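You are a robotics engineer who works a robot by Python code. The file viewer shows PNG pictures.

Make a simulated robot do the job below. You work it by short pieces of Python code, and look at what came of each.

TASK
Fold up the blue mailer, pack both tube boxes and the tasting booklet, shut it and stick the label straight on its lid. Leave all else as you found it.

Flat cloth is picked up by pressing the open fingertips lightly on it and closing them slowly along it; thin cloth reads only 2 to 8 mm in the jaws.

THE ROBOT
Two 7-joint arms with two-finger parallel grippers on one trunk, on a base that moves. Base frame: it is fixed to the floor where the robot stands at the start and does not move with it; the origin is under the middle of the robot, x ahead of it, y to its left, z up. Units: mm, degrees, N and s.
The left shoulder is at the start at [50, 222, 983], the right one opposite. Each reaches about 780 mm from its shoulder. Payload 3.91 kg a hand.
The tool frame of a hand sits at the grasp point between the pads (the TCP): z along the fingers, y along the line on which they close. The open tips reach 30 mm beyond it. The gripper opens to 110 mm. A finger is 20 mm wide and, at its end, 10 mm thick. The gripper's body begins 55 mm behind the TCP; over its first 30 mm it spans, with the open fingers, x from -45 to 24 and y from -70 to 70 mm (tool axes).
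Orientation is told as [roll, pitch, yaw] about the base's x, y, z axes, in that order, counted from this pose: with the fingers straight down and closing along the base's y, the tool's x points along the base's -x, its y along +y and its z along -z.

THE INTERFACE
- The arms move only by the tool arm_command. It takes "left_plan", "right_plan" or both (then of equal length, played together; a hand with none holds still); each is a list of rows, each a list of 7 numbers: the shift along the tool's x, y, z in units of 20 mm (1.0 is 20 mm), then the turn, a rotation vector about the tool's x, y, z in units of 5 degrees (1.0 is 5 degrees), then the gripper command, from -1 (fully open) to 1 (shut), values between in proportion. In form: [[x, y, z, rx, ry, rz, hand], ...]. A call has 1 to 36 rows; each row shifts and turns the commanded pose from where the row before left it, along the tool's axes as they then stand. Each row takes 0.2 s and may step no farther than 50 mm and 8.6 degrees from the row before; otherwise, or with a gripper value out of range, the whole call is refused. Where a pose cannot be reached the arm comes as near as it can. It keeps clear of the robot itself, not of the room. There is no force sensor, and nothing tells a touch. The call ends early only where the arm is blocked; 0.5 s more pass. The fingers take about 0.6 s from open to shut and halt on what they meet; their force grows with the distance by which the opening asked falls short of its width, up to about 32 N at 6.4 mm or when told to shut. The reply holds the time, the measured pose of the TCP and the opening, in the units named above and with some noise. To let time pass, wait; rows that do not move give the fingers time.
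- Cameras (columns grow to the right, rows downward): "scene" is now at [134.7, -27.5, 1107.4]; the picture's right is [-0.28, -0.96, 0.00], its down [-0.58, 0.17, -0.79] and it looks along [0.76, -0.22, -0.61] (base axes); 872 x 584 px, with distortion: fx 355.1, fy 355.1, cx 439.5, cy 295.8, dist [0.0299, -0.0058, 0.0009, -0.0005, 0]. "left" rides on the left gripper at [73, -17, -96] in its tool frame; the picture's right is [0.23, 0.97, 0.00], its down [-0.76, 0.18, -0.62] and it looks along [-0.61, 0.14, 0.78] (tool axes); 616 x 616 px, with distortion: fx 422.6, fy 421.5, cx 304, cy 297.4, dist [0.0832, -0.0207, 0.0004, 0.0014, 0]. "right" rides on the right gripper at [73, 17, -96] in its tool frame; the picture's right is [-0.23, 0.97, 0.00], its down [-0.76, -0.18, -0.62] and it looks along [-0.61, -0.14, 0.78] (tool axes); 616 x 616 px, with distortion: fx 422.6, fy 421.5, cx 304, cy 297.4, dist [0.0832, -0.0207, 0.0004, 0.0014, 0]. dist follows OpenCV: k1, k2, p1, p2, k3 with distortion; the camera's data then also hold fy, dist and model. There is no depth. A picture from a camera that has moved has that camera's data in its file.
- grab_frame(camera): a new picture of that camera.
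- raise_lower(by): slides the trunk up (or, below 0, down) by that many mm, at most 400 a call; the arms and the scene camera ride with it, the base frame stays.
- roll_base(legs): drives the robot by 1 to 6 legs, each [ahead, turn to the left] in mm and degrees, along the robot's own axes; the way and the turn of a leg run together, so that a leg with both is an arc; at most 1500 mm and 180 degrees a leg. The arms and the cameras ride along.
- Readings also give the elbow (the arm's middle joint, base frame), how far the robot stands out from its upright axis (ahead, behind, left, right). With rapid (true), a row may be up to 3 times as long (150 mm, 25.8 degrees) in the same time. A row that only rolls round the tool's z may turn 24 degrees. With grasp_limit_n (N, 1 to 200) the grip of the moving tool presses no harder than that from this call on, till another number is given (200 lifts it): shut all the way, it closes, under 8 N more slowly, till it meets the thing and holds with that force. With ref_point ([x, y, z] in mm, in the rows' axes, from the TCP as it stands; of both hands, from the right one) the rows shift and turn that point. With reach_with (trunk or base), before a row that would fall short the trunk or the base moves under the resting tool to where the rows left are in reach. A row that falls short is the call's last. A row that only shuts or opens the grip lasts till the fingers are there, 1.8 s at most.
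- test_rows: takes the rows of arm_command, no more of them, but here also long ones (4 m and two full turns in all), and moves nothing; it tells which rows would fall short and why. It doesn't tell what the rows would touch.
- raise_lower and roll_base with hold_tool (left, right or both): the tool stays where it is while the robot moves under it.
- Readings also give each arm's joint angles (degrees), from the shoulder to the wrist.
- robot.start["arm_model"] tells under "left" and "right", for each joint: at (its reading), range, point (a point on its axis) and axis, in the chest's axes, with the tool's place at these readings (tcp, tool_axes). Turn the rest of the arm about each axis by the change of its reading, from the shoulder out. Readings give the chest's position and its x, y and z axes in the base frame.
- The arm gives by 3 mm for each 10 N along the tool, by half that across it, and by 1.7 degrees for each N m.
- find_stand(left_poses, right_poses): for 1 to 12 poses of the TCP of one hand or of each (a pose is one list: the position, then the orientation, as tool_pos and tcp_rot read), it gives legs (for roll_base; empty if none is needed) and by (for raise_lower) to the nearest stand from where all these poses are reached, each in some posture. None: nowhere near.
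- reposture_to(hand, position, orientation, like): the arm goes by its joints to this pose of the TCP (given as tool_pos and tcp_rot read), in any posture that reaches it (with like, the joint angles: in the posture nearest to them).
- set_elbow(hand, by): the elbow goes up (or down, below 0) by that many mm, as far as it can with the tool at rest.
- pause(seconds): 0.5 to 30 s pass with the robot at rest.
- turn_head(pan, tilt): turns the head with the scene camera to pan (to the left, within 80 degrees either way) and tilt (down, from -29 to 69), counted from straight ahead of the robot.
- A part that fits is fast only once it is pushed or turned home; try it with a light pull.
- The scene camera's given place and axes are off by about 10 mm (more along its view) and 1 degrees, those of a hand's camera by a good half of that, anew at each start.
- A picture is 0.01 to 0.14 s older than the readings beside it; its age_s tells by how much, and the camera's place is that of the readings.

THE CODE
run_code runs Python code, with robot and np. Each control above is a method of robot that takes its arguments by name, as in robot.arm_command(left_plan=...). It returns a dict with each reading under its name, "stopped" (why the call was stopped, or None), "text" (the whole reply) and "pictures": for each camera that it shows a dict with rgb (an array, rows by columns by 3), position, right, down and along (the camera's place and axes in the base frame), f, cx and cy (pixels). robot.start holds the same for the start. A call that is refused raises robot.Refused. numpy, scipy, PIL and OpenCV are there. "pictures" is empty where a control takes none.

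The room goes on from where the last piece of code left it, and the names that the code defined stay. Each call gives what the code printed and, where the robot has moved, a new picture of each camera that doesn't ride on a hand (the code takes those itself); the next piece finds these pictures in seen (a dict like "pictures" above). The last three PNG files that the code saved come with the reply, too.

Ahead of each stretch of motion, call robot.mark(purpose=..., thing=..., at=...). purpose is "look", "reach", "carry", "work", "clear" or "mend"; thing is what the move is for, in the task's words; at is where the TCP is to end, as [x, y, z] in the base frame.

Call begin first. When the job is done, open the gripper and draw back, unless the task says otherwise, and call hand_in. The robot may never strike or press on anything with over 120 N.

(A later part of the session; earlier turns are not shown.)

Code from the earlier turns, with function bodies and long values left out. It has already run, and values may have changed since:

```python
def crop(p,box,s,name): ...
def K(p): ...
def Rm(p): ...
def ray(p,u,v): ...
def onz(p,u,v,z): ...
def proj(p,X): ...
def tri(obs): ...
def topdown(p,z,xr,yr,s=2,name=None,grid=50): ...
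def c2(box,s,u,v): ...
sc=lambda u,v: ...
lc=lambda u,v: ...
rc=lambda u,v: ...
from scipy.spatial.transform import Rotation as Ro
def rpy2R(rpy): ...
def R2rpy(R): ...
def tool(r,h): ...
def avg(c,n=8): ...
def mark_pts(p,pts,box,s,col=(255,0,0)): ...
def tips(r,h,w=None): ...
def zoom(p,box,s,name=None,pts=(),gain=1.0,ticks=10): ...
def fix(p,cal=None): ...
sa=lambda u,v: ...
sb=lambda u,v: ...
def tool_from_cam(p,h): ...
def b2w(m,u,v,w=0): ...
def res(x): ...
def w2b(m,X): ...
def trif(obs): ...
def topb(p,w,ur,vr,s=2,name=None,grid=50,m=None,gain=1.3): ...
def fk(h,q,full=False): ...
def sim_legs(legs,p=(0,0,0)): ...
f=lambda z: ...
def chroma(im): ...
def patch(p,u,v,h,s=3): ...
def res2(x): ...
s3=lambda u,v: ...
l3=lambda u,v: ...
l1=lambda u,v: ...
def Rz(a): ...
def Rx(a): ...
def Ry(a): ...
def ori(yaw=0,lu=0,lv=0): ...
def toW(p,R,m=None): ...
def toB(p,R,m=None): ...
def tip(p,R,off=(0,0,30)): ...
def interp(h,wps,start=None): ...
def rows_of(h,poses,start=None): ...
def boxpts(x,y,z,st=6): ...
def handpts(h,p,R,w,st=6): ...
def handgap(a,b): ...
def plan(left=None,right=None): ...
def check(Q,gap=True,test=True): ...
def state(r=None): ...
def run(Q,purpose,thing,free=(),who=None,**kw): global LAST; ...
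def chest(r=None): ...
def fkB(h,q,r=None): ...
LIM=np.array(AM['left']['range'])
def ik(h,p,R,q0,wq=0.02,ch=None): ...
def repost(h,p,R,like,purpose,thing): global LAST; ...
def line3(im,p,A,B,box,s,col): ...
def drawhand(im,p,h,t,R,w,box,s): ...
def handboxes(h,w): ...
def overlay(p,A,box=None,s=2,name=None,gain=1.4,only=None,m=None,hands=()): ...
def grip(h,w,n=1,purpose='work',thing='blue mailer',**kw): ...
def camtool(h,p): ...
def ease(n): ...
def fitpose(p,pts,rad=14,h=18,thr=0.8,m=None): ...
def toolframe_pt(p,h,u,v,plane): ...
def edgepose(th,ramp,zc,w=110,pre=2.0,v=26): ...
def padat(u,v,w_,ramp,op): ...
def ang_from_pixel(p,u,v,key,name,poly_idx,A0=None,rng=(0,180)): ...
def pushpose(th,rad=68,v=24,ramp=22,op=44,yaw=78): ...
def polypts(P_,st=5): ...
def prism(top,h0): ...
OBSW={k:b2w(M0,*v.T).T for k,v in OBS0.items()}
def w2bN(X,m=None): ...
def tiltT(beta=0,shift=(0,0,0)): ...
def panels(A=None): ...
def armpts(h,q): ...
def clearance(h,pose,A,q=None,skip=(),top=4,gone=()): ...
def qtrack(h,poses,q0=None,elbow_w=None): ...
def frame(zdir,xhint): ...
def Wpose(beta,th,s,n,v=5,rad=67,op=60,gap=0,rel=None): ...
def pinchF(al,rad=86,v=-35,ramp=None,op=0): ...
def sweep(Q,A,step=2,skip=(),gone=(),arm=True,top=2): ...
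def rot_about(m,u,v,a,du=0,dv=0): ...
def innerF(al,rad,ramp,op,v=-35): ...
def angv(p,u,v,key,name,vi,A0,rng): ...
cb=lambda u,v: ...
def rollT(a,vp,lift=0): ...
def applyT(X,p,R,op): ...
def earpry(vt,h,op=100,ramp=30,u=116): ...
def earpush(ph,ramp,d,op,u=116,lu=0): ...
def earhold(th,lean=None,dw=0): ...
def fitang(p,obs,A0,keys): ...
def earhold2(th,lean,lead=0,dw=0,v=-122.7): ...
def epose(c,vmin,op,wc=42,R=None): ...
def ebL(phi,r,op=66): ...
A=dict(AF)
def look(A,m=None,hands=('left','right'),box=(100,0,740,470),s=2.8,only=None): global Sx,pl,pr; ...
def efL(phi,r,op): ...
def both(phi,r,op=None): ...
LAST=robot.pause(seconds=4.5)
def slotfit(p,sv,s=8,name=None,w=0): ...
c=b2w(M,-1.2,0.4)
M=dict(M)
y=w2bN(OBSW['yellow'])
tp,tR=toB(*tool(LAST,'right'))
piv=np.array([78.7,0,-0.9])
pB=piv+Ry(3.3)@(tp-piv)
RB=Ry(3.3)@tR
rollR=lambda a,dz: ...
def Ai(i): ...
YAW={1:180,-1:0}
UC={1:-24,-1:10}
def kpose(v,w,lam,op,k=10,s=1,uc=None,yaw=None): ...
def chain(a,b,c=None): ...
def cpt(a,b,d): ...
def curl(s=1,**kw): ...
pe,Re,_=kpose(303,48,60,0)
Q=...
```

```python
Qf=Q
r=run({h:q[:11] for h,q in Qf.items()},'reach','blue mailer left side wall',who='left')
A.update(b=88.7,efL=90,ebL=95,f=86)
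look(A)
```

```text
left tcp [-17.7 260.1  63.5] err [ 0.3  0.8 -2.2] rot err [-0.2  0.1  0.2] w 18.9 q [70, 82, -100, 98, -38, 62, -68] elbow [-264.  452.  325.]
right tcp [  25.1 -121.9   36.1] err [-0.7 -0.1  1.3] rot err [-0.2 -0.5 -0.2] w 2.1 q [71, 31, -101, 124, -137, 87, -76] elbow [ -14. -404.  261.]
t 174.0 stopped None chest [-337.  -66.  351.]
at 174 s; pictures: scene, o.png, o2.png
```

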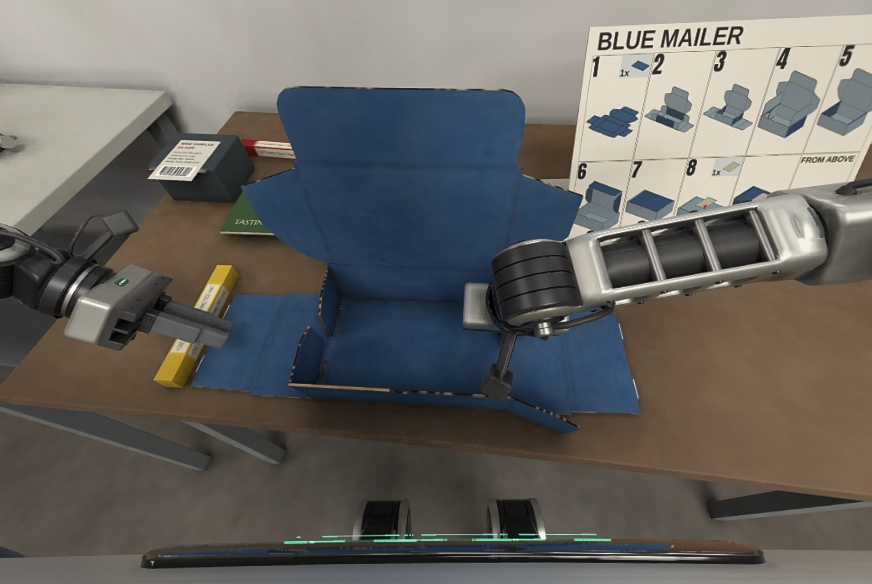

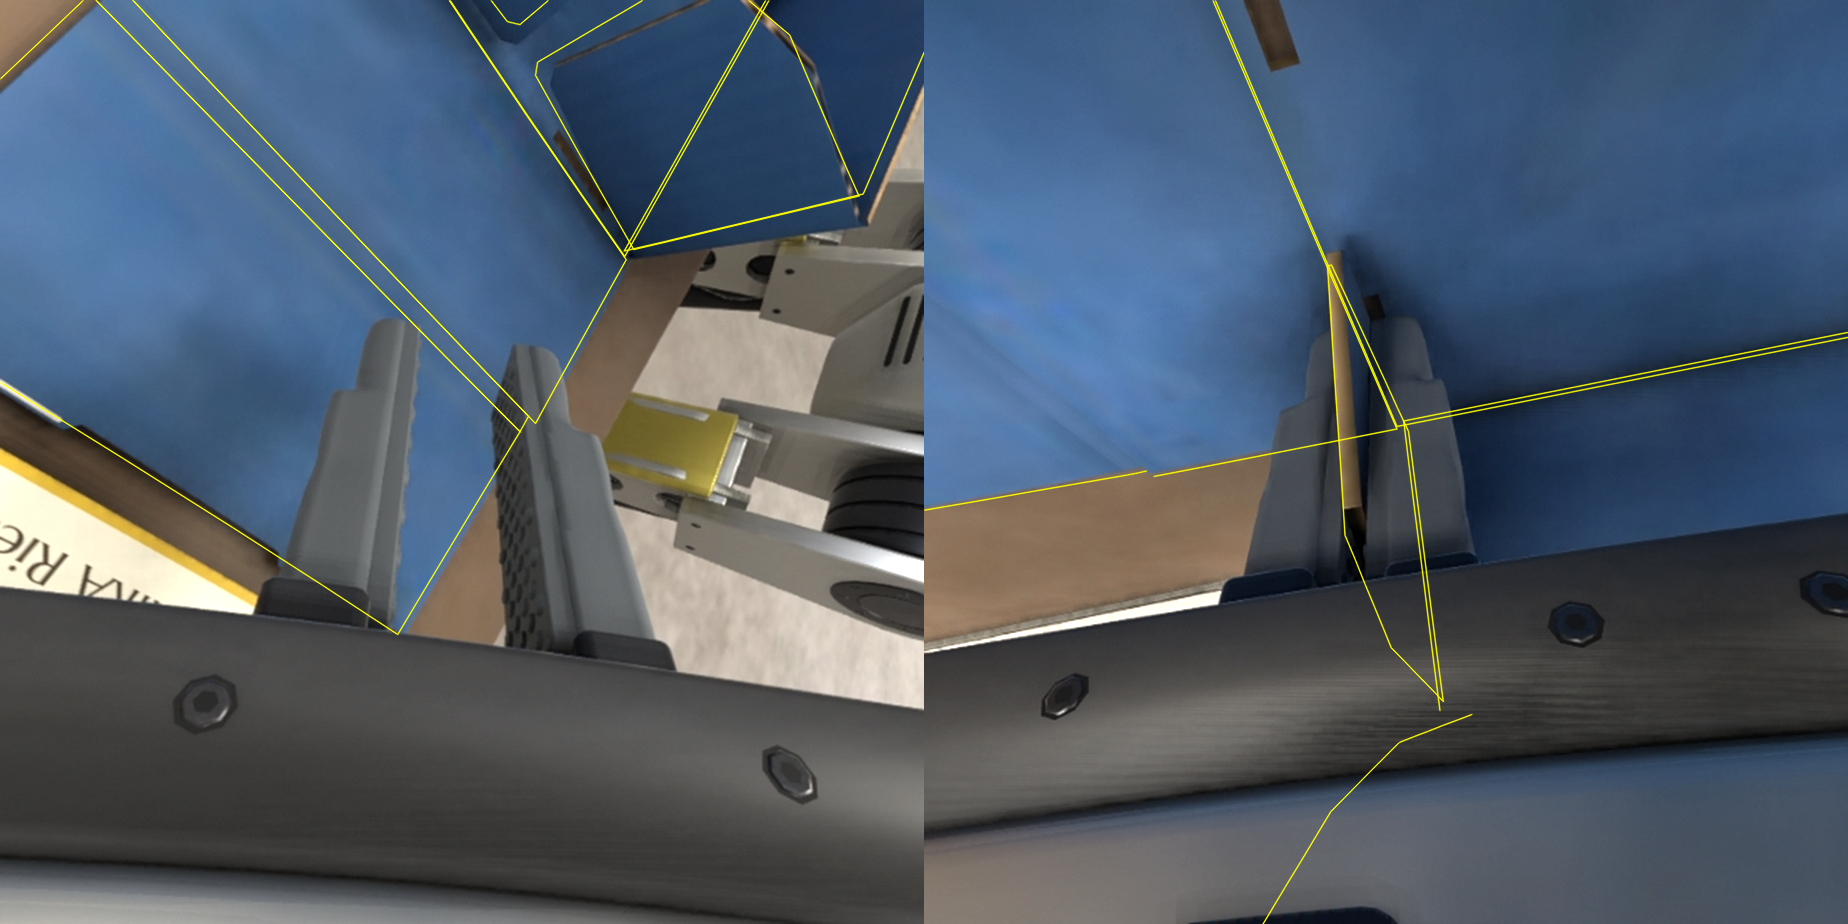

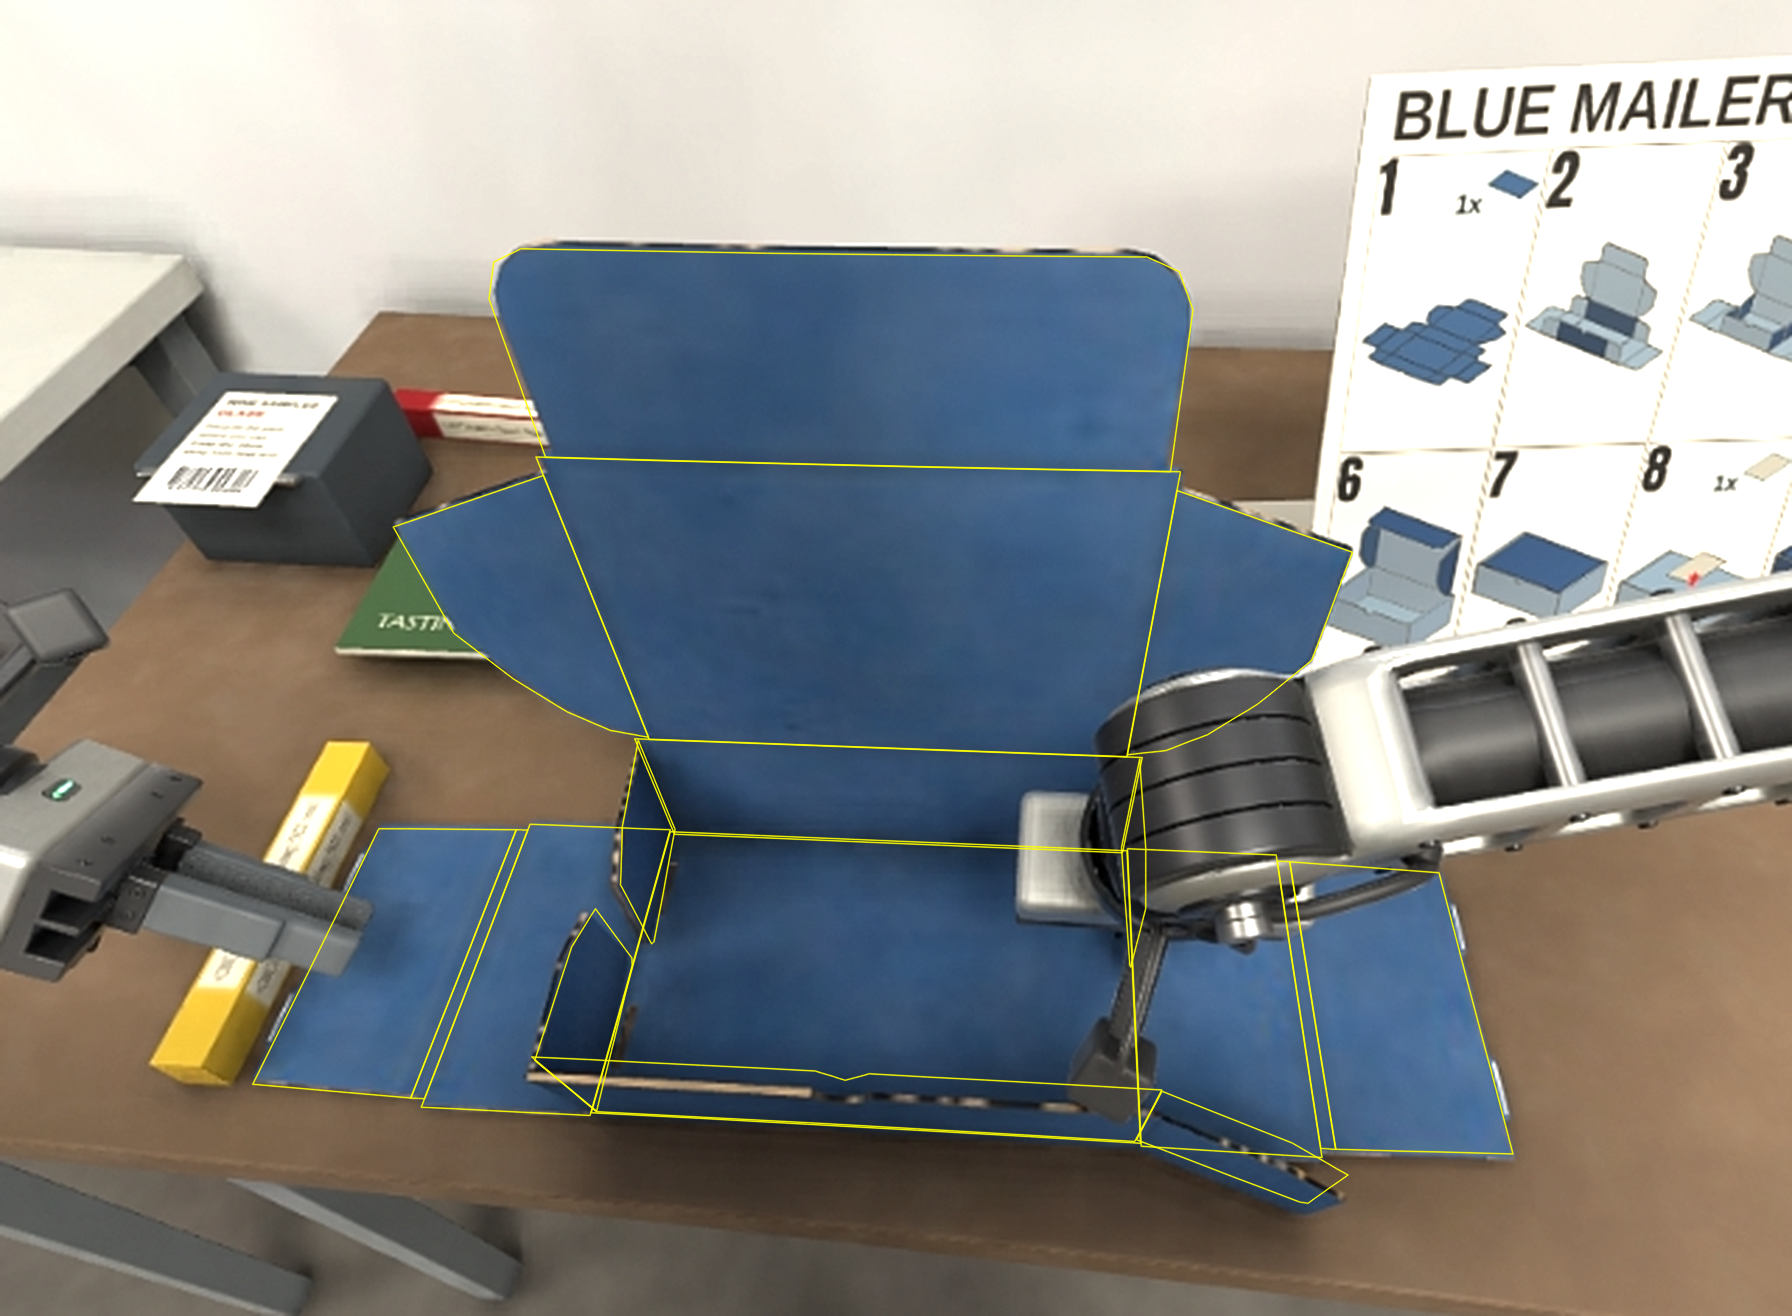

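```python
r=run({h:q[11:] for h,q in Qf.items()},'reach','blue mailer left side wall',who='left')
A.update(b=88.5,efL=89,ebL=92,f=80)
look({**A,'T':rollT(9,-126)})
```

```text
left tcp [-25.3 332.9  52.4] err [-1.3 -1.1 -1.9] rot err [ 0.   0.  -0.1] w 0.0 q [70, 79, -107, 77, -23, 77, -36] elbow [-250.  450.  323.]
right tcp [  25.9 -127.6   36.9] err [ 0.2 -0.1  1.6] rot err [-0.4 -0.3  0.2] w 2.1 q [69, 38, -100, 127, -140, 77, -77] elbow [ -34. -436.  263.]
t 176.5 stopped None chest [-336.  -67.  352.]
at 176 s; pictures: scene, o.png, o2.png
```

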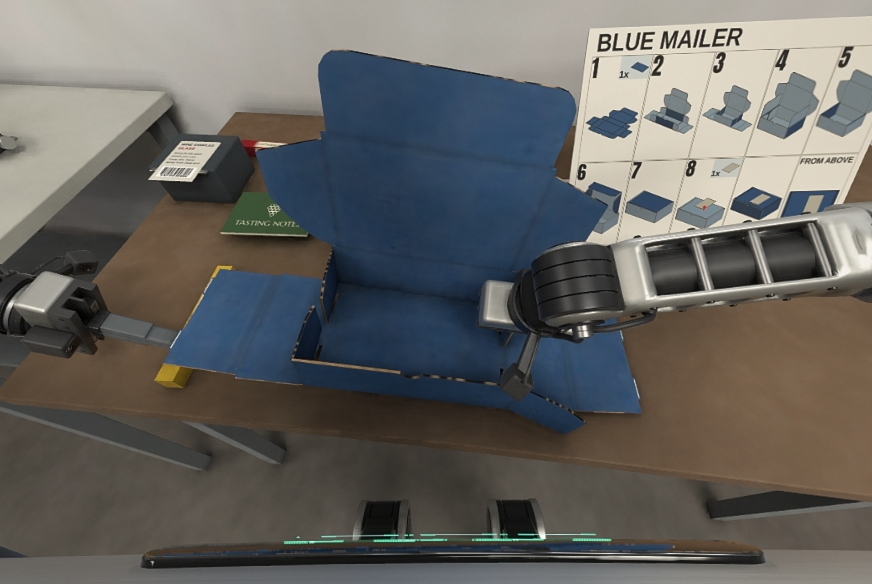

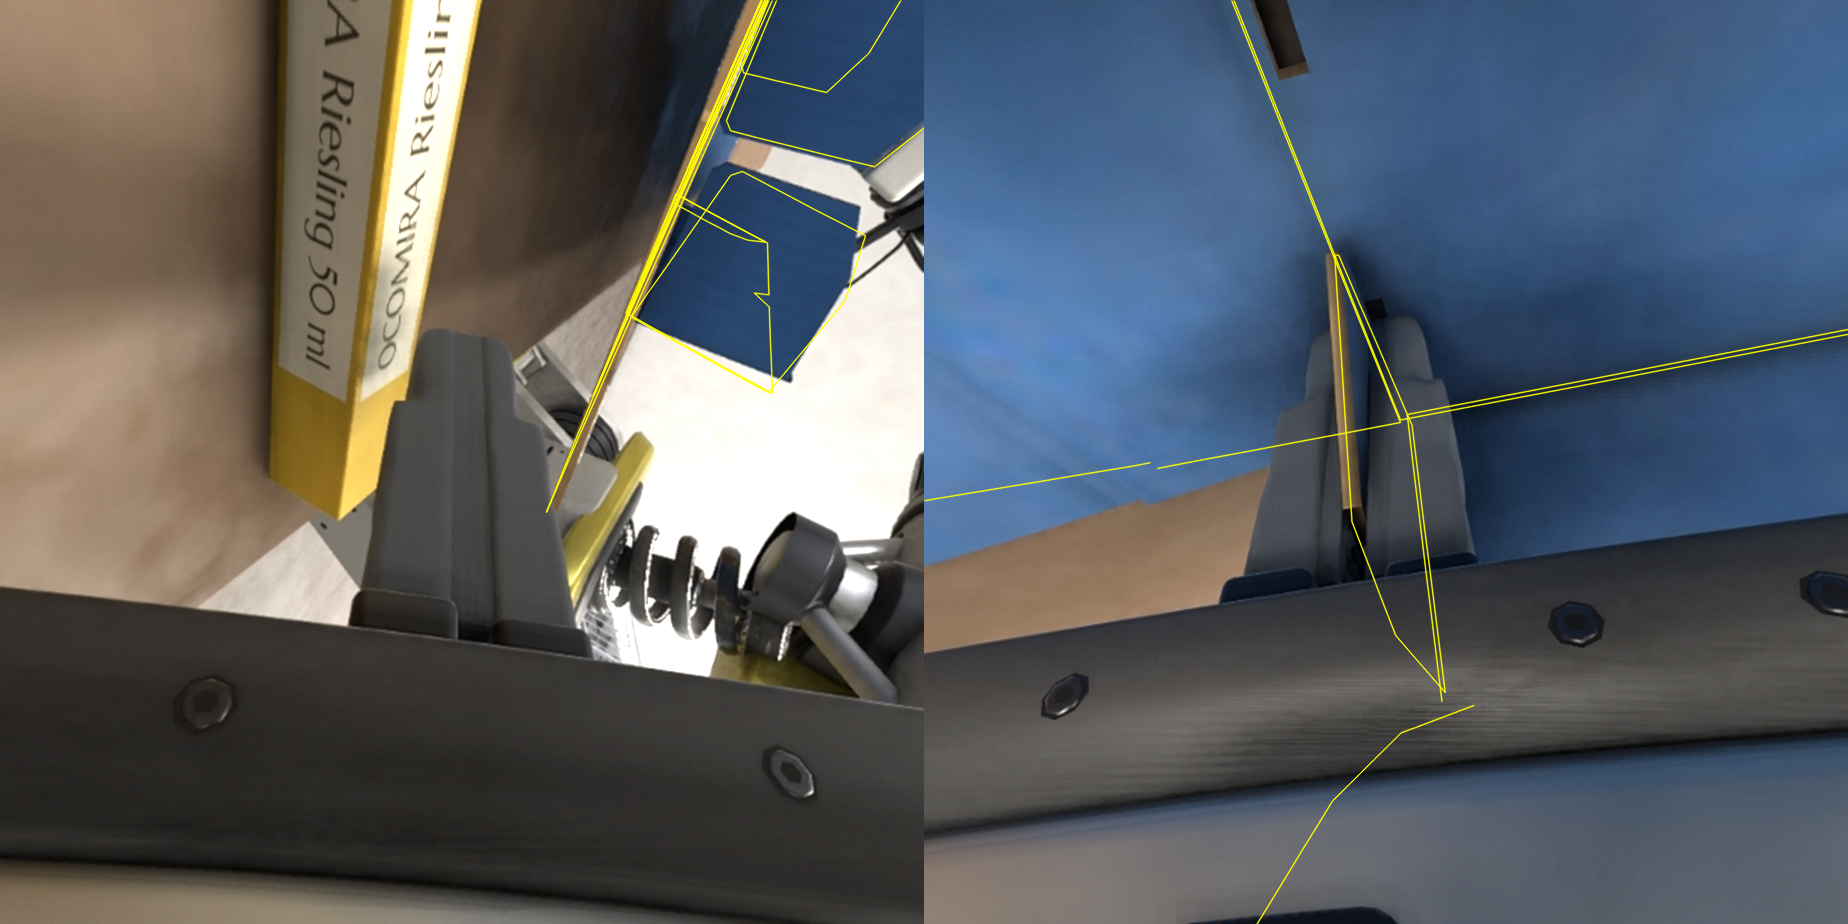

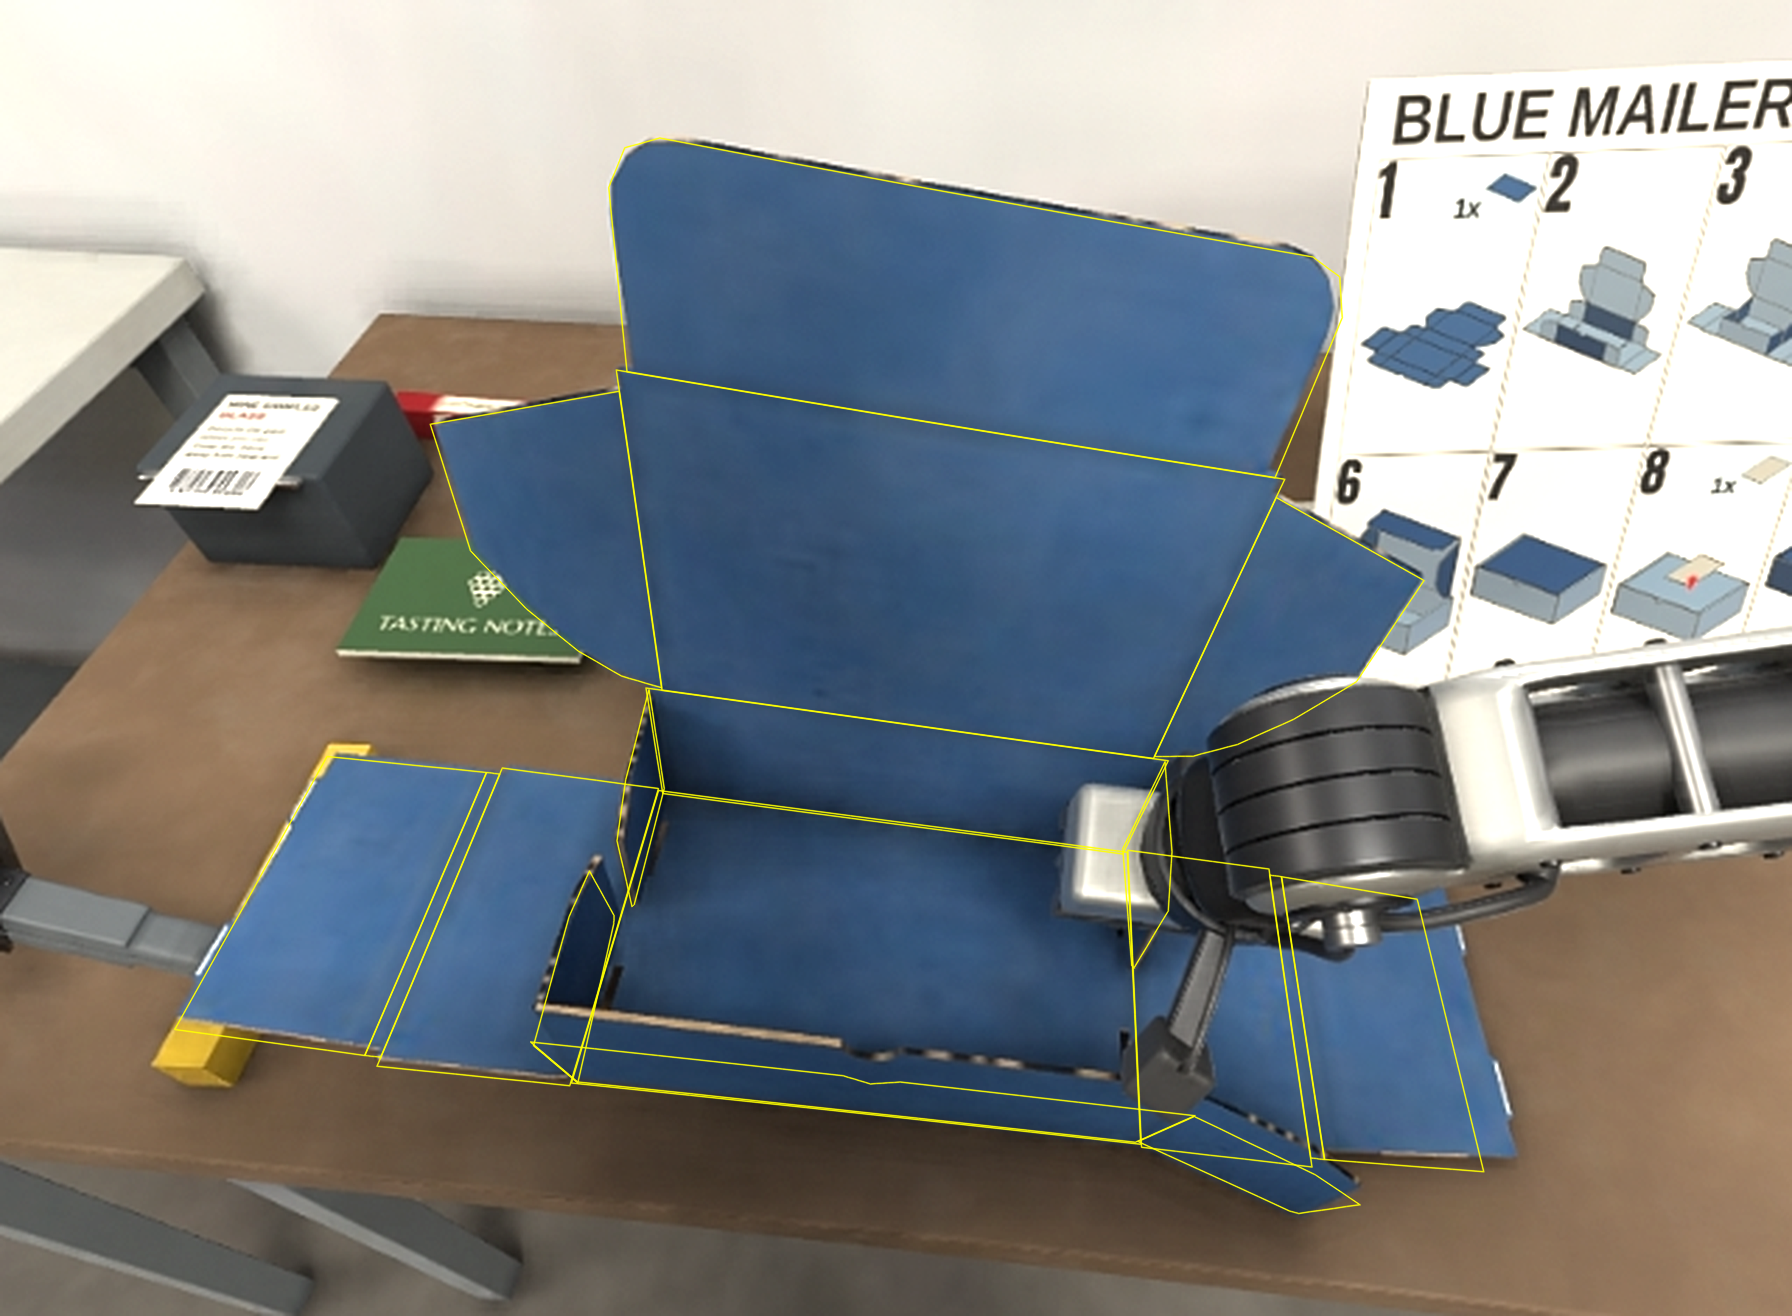

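```python
CW=curl(1)
for (p,R,op),a in CW: print(p.round(0),op,a)
Q=plan(left=[(3,*kpose(262,40,60,0))]+[(2,*kpose(254,52,59,0))]+[(2,*w[0]) for w in CW[1:7]],
       right=[(3,None,None,0),(2,*rollR(3.5,2.5)),(2,pB-[0,0,7],Ry(0.6)@RB,0)])
check(Q)
r=run({h:q[:3] for h,q in Q.items()},'reach','blue mailer left side wall',who='left')
r=run({h:q[3:] for h,q in Q.items()},'work','blue mailer left side wall',who='left')
A.update(f=87,sL=89,iL=44)
look(A)
```

```text
[-24. 288.  42.] 0 {'sL': 12, 'iL': 10}
[-24. 271.  78.] 0 {'sL': 24, 'iL': 20}
[-24. 245. 108.] 0 {'sL': 38, 'iL': 26}
[-24. 214. 130.] 0 {'sL': 52, 'iL': 30}
[-24. 184. 134.] 20 {'sL': 66, 'iL': 36}
[-24. 162. 129.] 45 {'sL': 78, 'iL': 40}
[-24. 142. 119.] 63 {'sL': 89, 'iL': 44}
[-24. 127. 113.] 63 {'sL': 90, 'iL': 62}
[-24. 117. 108.] 63 {'sL': 90, 'iL': 76}
[-24. 111. 101.] 63 {'sL': 90, 'iL': 90}
[-24. 105.  90.] 59 {'sL': 90, 'iL': 110}
[-24. 102.  75.] 51 {'sL': 90, 'iL': 130}
[-24. 106.  55.] 39 {'sL': 90, 'iL': 150}
[-24. 114.  44.] 24 {'sL': 90, 'iL': 166}
left 17 max step 21.1 mm 2.5 deg
right 17 max step 2.8 mm 2.8 deg
hand gap ((157, 'tip+1', 'body'), 16) end ((157, 'tip+1', 'body'), 16)
every row is in reach
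left tcp [-24.8 293.   46.5] err [-0.8  0.   0.2] rot err [-0.  -0.1 -0.1] w 0.0 q [69, 79, -106, 85, -24, 70, -33] elbow [-255.  448.  317.]
right tcp [  25.9 -127.6   36.9] err [ 0.2 -0.1  1.6] rot err [-0.5 -0.3  0.2] w 2.1 q [69, 38, -100, 127, -140, 77, -77] elbow [ -31. -438.  259.]
t 177.6 stopped None chest [-337.  -67.  352.]
left tcp [-25.3 142.2 120.7] err [-1.3  0.1  1.6] rot err [-0.  -0.1 -0.1] w 63.1 q [84, 76, -101, 125, -69, 52, 32] elbow [-227.  449.  338.]
right tcp [  24.6 -122.9   35.4] err [-1.2 -1.2  4.8] rot err [-0.  -1.3 -0.2] w 2.1 q [70, 31, -102, 123, -138, 86, -76] elbow [ -14. -403.  262.]
t 180.8 stopped None chest [-339.  -68.  355.]
at 181 s; pictures: scene, o.png, o2.png
```

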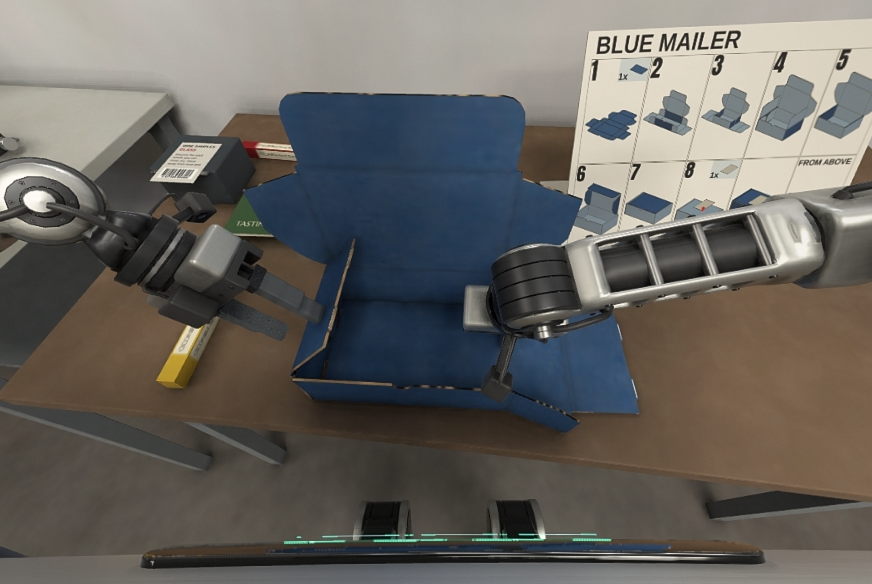

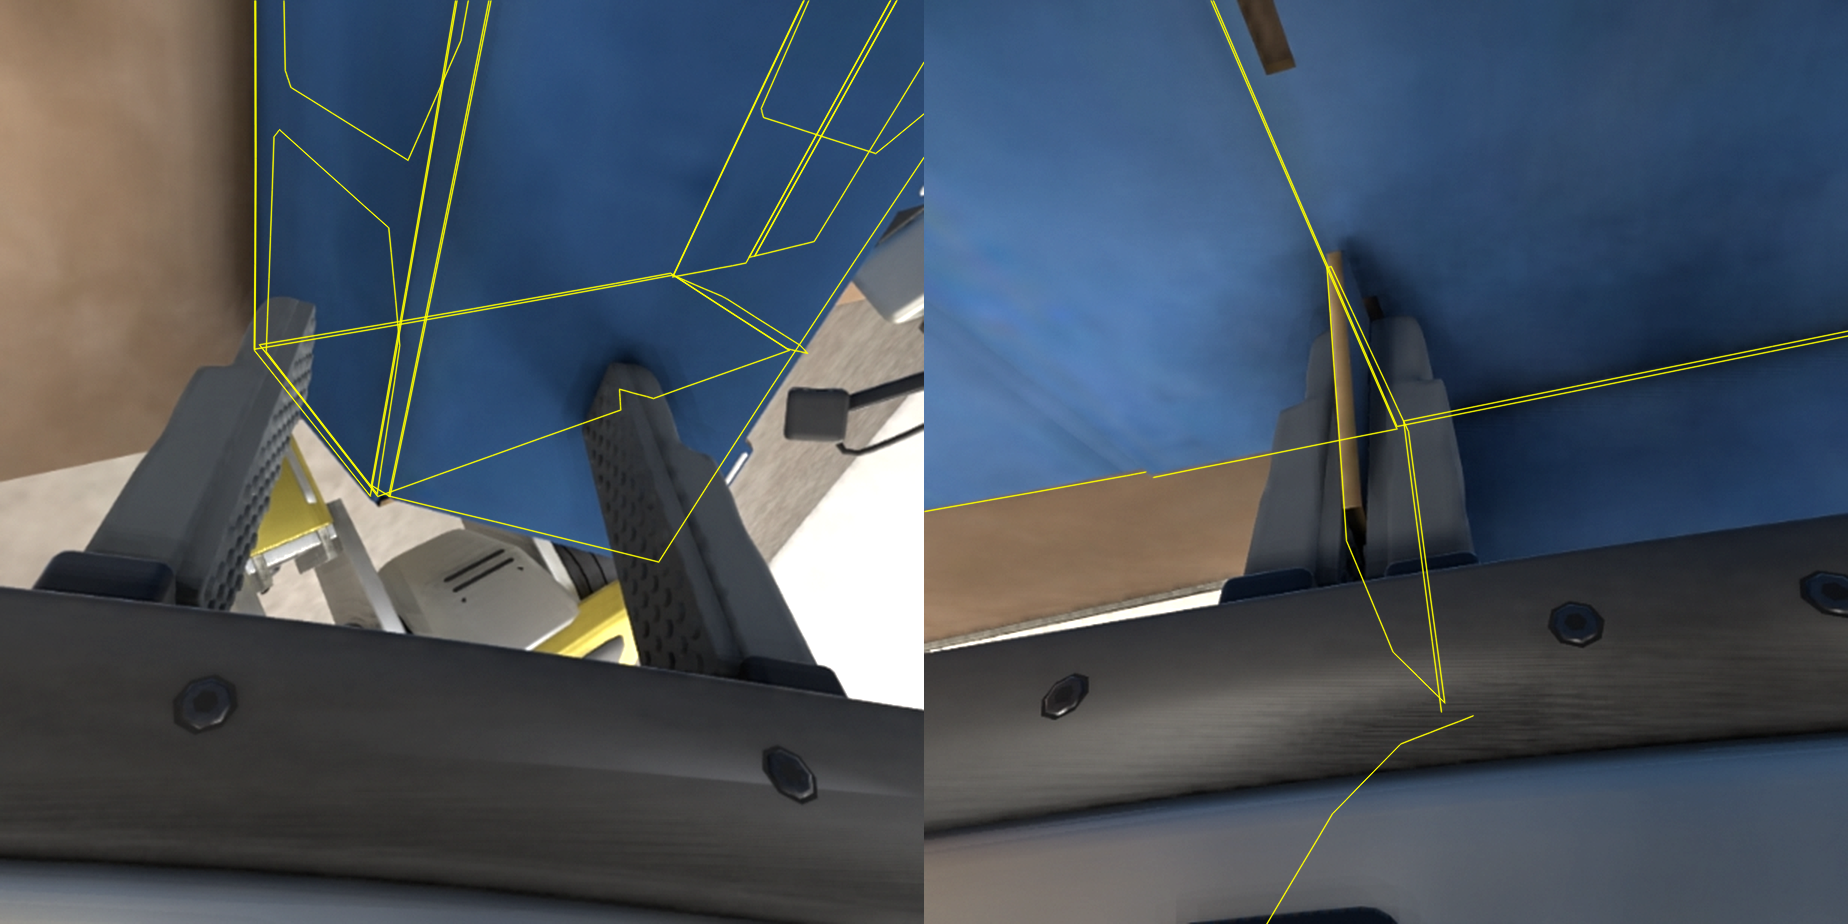

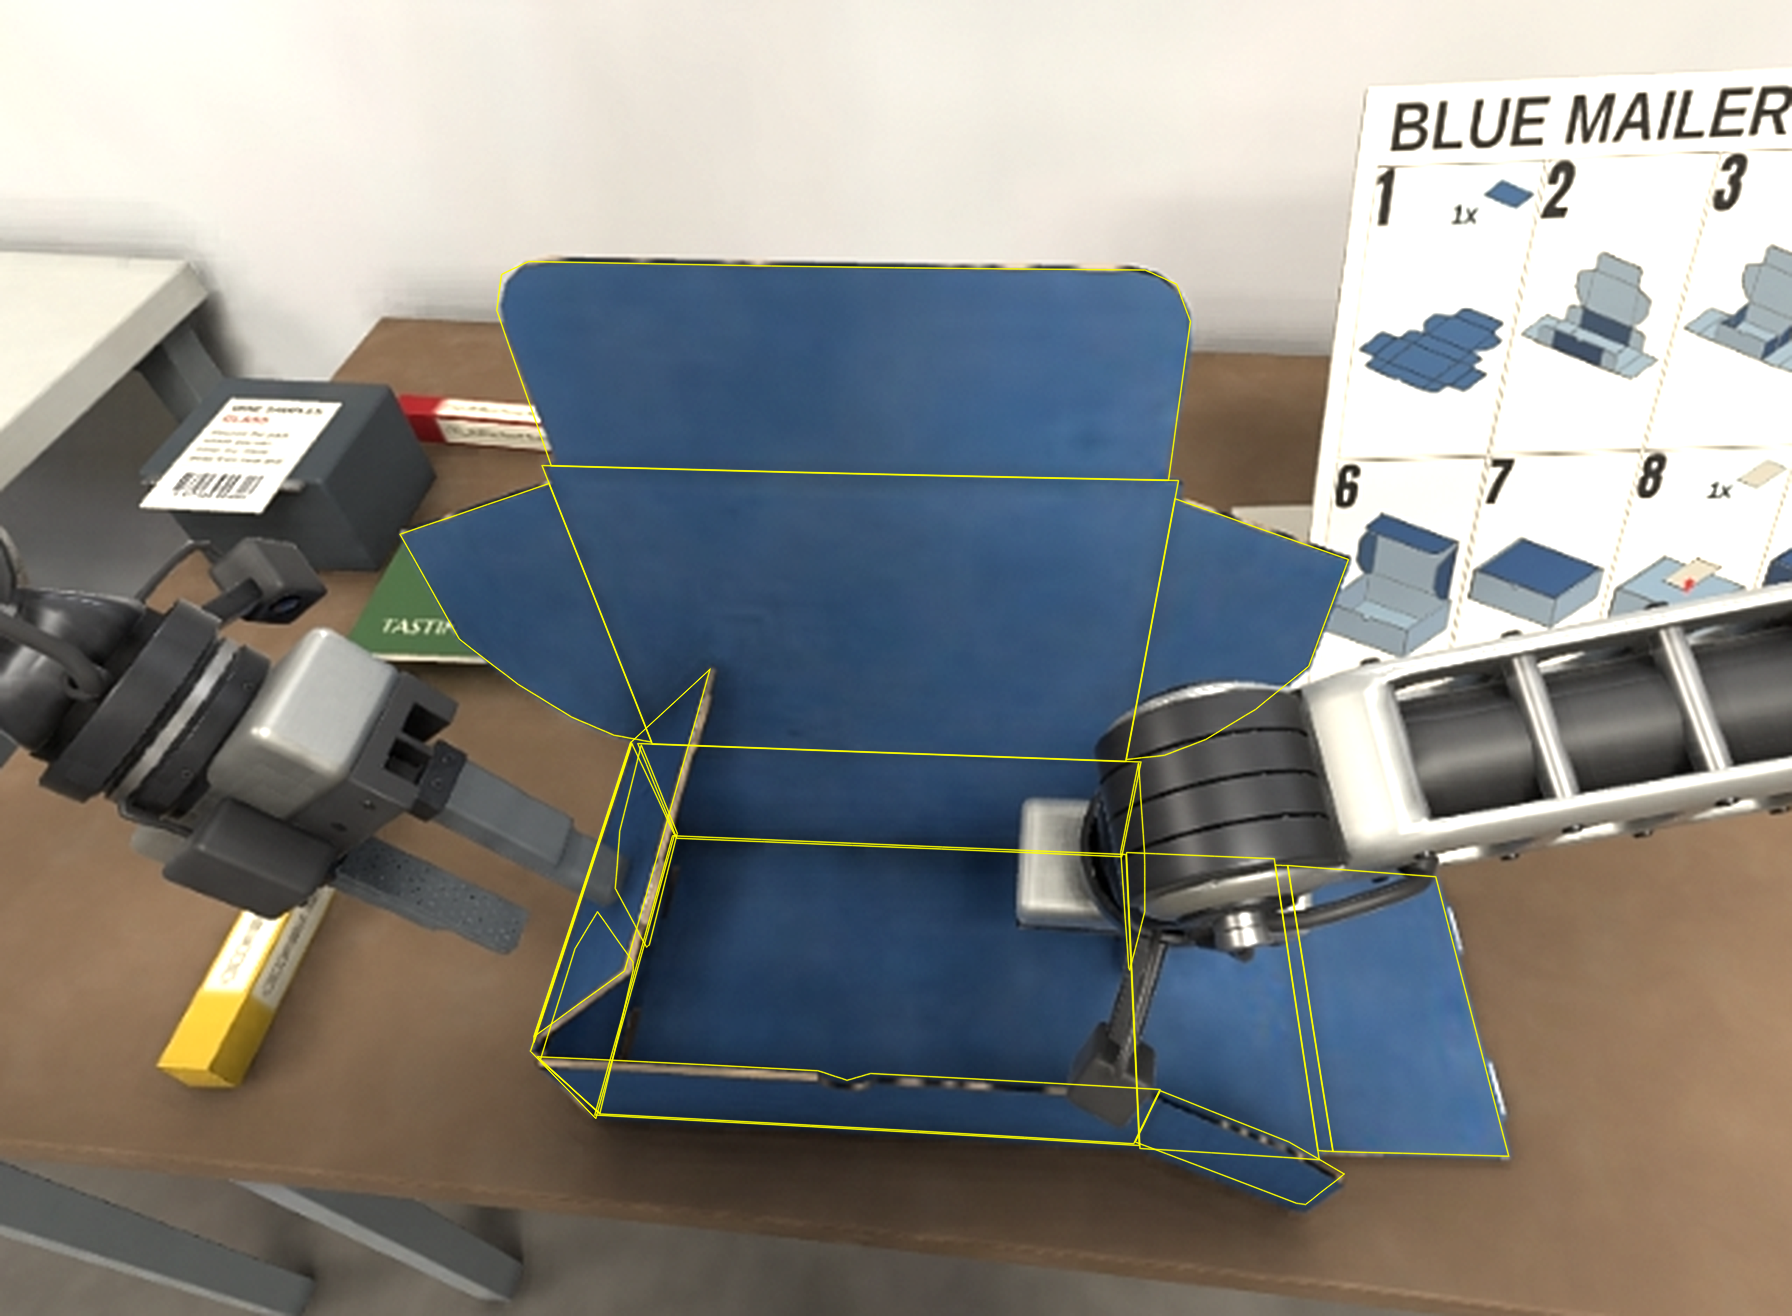

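```python
Q=plan(left=[(2,*w[0]) for w in CW[7:12]]); check(Q,test=False)
r=run(Q,'work','blue mailer left inner wall')
A.update(sL=90,iL=130)
look(A)
```

```text
left 10 max step 9.9 mm 5.5 deg
hand gap ((116, 'rail', 'body'), 9) end ((116, 'rail', 'body'), 9)
left tcp [-25.1  99.8  76.8] err [-1.1 -2.1  2. ] rot err [-0.   0.  -0.1] w 51.3 q [92, 45, -112, 127, -101, 72, 80] elbow [-95. 367. 353.]
right tcp [  24.6 -122.9   35.3] err [-1.2 -1.2  4.7] rot err [-0.1 -1.4 -0.2] w 2.1 q [72, 31, -102, 123, -137, 86, -76] elbow [ -12. -403.  261.]
t 183.1 stopped None chest [-338.  -66.  353.]
at 183 s; pictures: scene, o.png, o2.png
```

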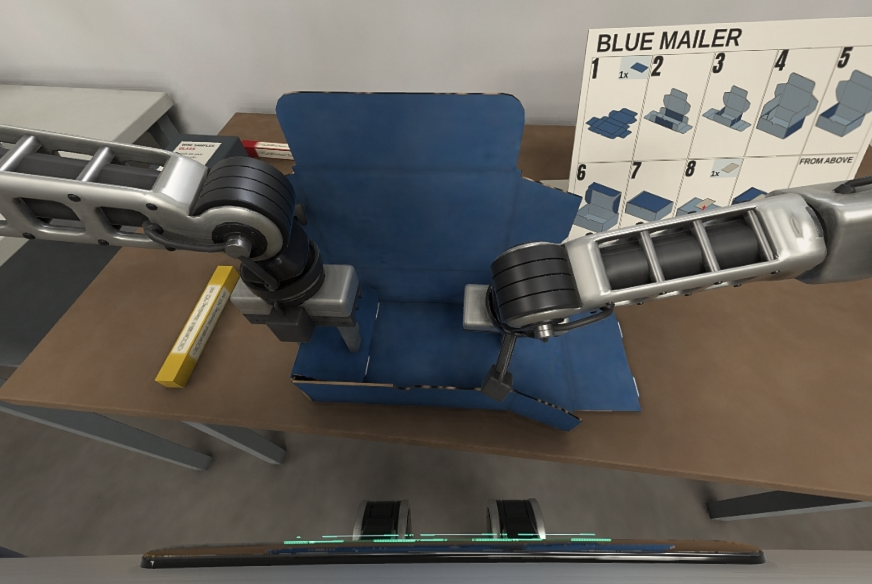

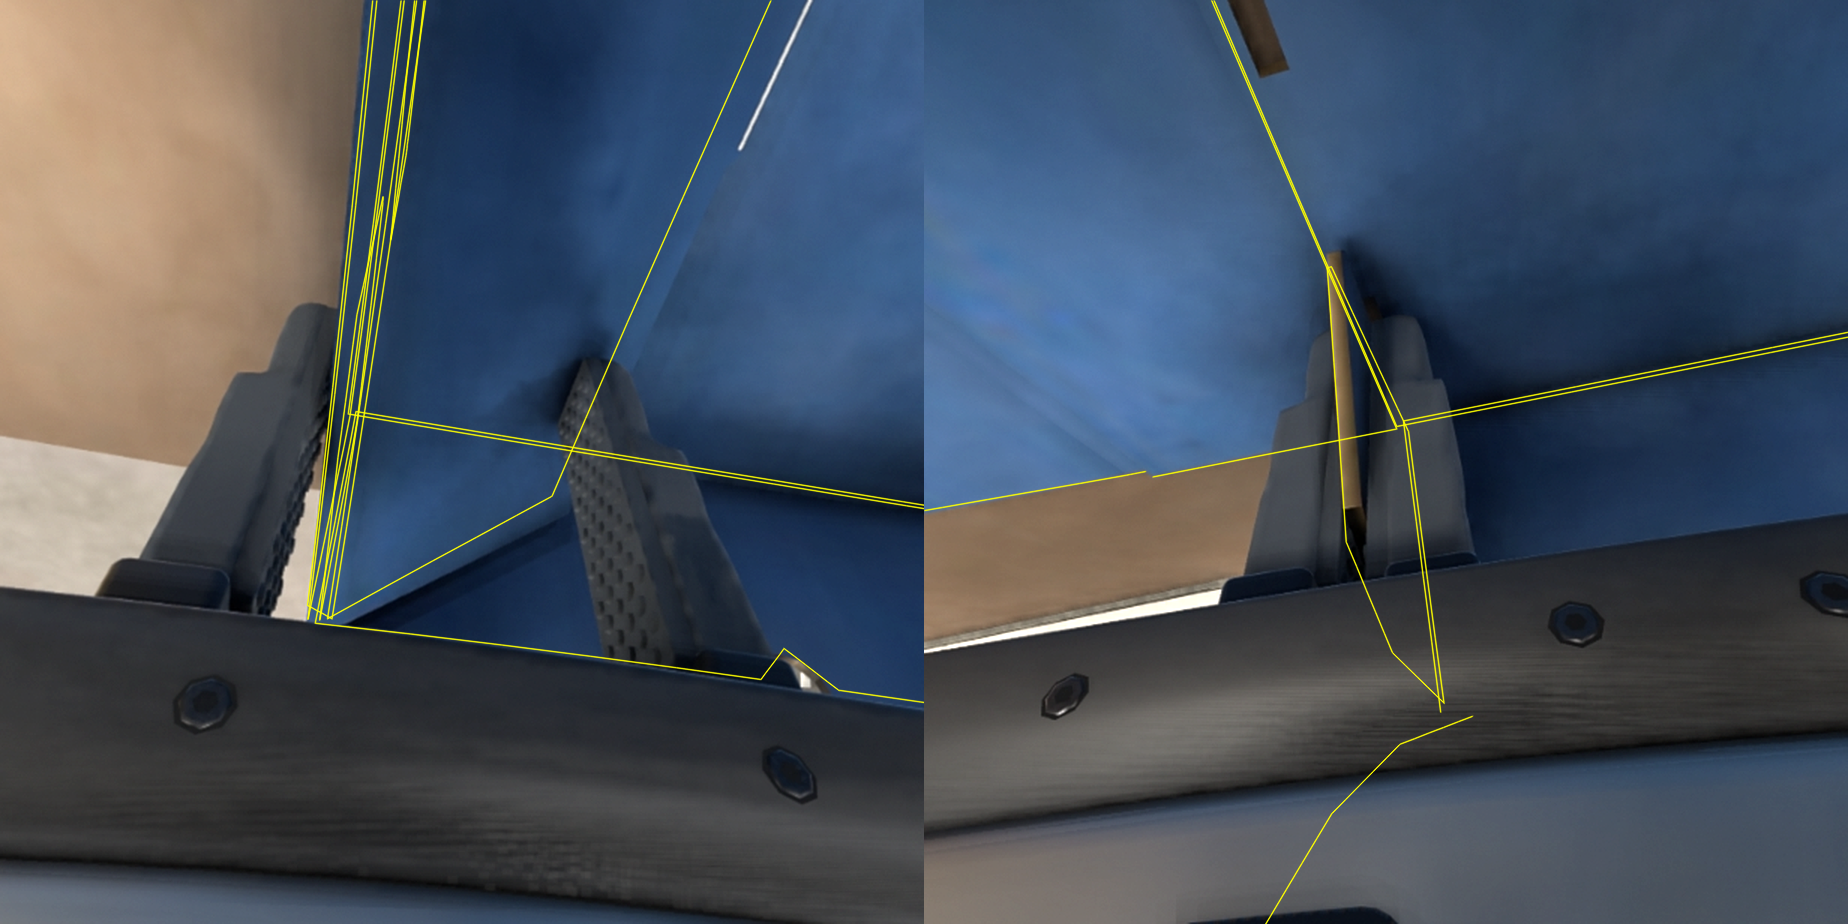

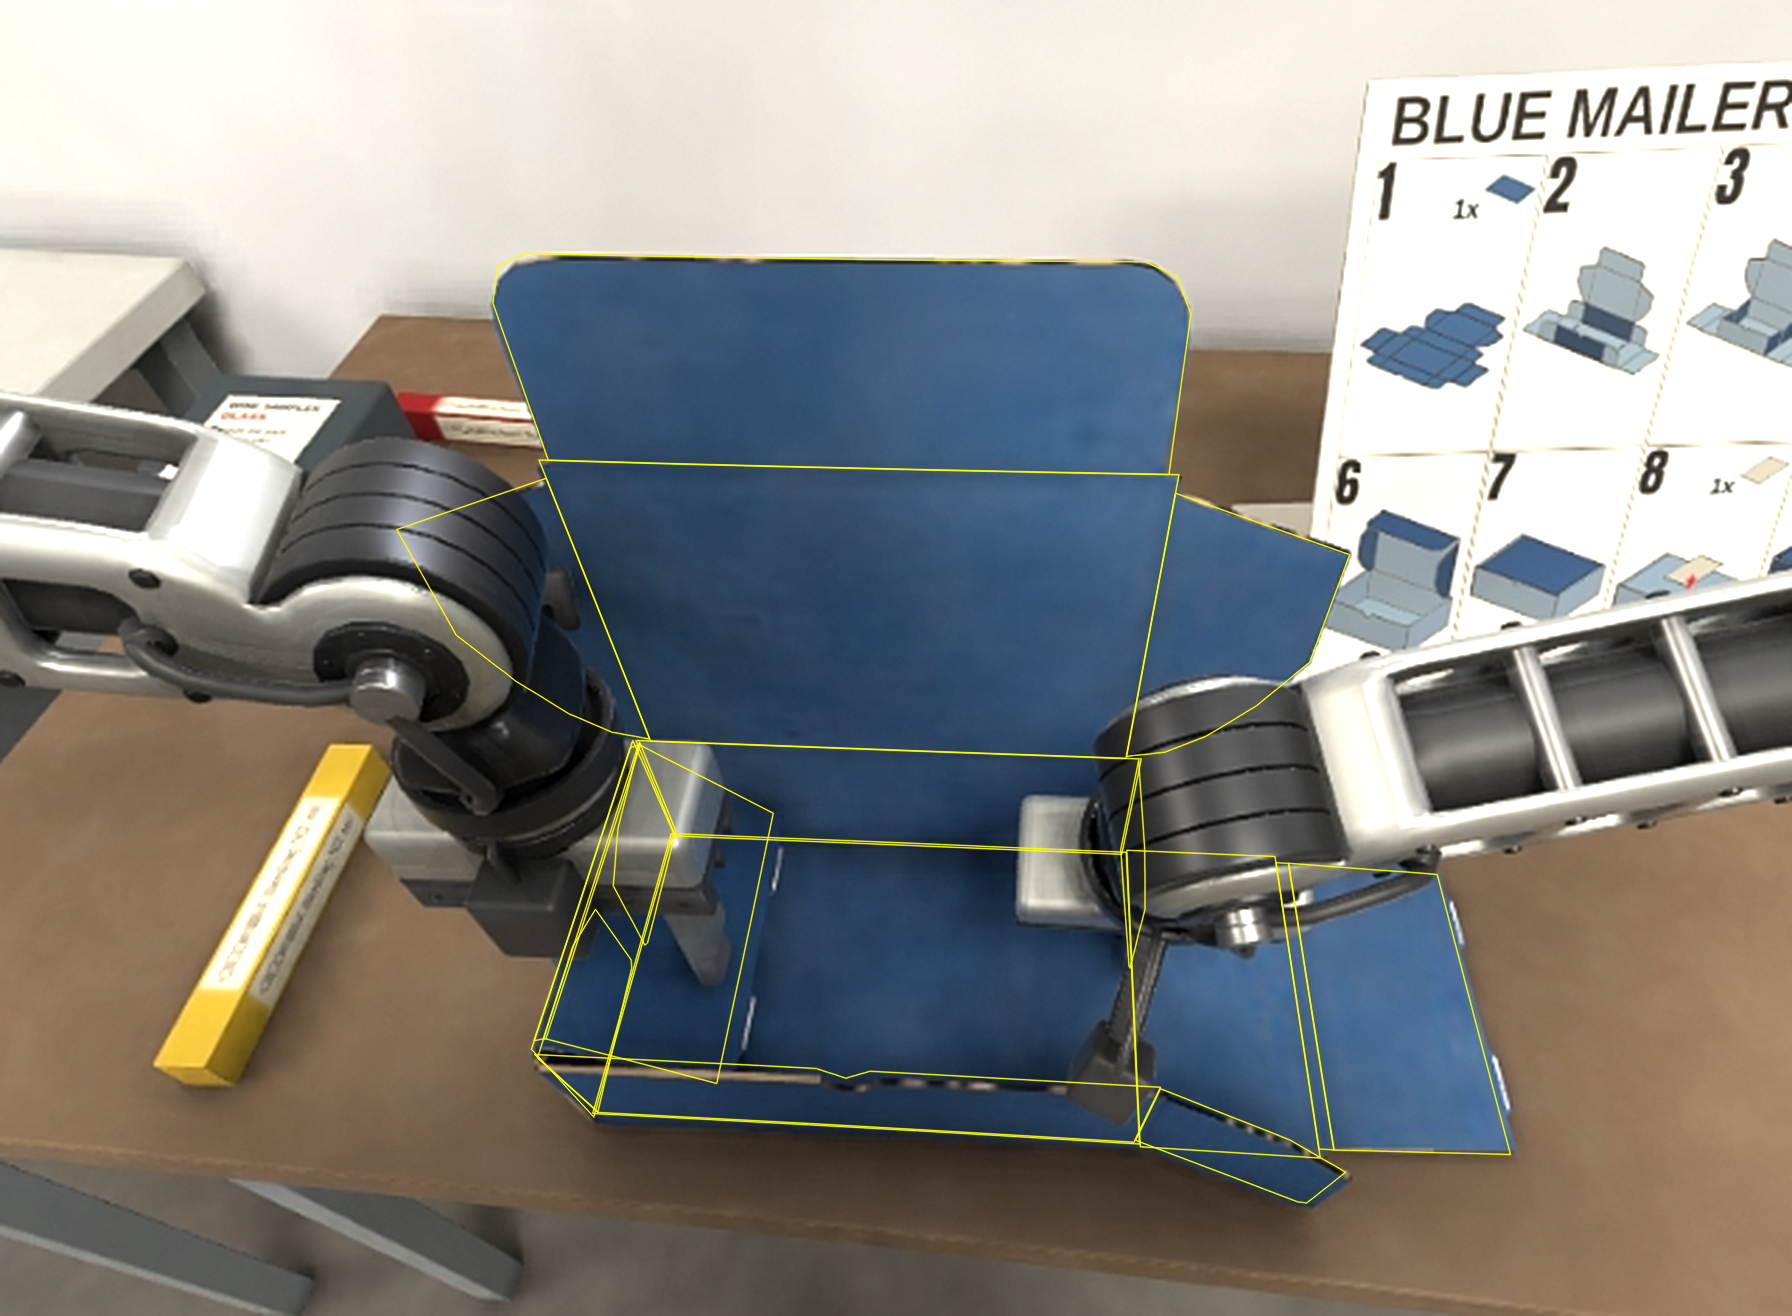

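```python
RV=ori(180)
Q=plan(left=[(2,np.array([-24,106.5,56.]),RV,39),(2,np.array([-24,113.5,44.]),RV,24),(2,np.array([-24,119,42.]),RV,11),(2,np.array([-24,121.3,41.]),RV,0)]); check(Q,test=False)
r=run(Q,'work','blue mailer left inner wall')
print(r['text'][:600])
A.update(sL=90,iL=180)
look(A)
```

```text
left 8 max step 11.6 mm 0.5 deg
hand gap ((116, 'rail', 'body'), 0) end ((134, 'body', 'body'), 7)
left tcp [-24.7 113.8  54.2] err [-0.7 -7.5 13.2] rot err [-1.5 -0.4  0.1] w 19.9 q [89, 48, -114, 126, -105, 69, 77] elbow [-103.  381.  343.]
right tcp [  27.1 -123.    35.9] err [ 1.3 -1.3  5.3] rot err [-0.  -1.7 -0.2] w 2.1 q [72, 31, -102, 123, -137, 86, -76] elbow [ -13. -404.  264.]
t 184.9 stopped None chest [-339.  -69.  353.]
t: 184.9
left_tool_pos: [627.1, -111.0, 835.8]
left_tcp_rot: [1.5, 0.4, 168.0]
left_grip_width: 19.9
left_joint angles: [89.4, 47.7, -113.6, 125.9, -104.8, 69.4, 77.0]
left_elbow: [606.6, 167.1, 1124.2]
right_tool_pos: [628.0, -353.4, 817.5]
right_tcp_rot: [0.0, -22.4, -13.6]
right_grip_width: 2.1
right_joint angles: [71.6, 30.6, -102.4, 123.1, -137.2, 86.2, -76.0]
right_elbow: [529.2, -620.1, 1045.9]
left joints allow a turn about the tool's z of: [250.0, -100.0]
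trunk travel left (down, up): [-375.0, 107.0]
robot x, y, heading: [283.9, -221.0, -8.0]
stands out: [426.0, 293.0, 497.0, 420.0]
c
at 185 s; pictures: scene, o.png, o2.png
```

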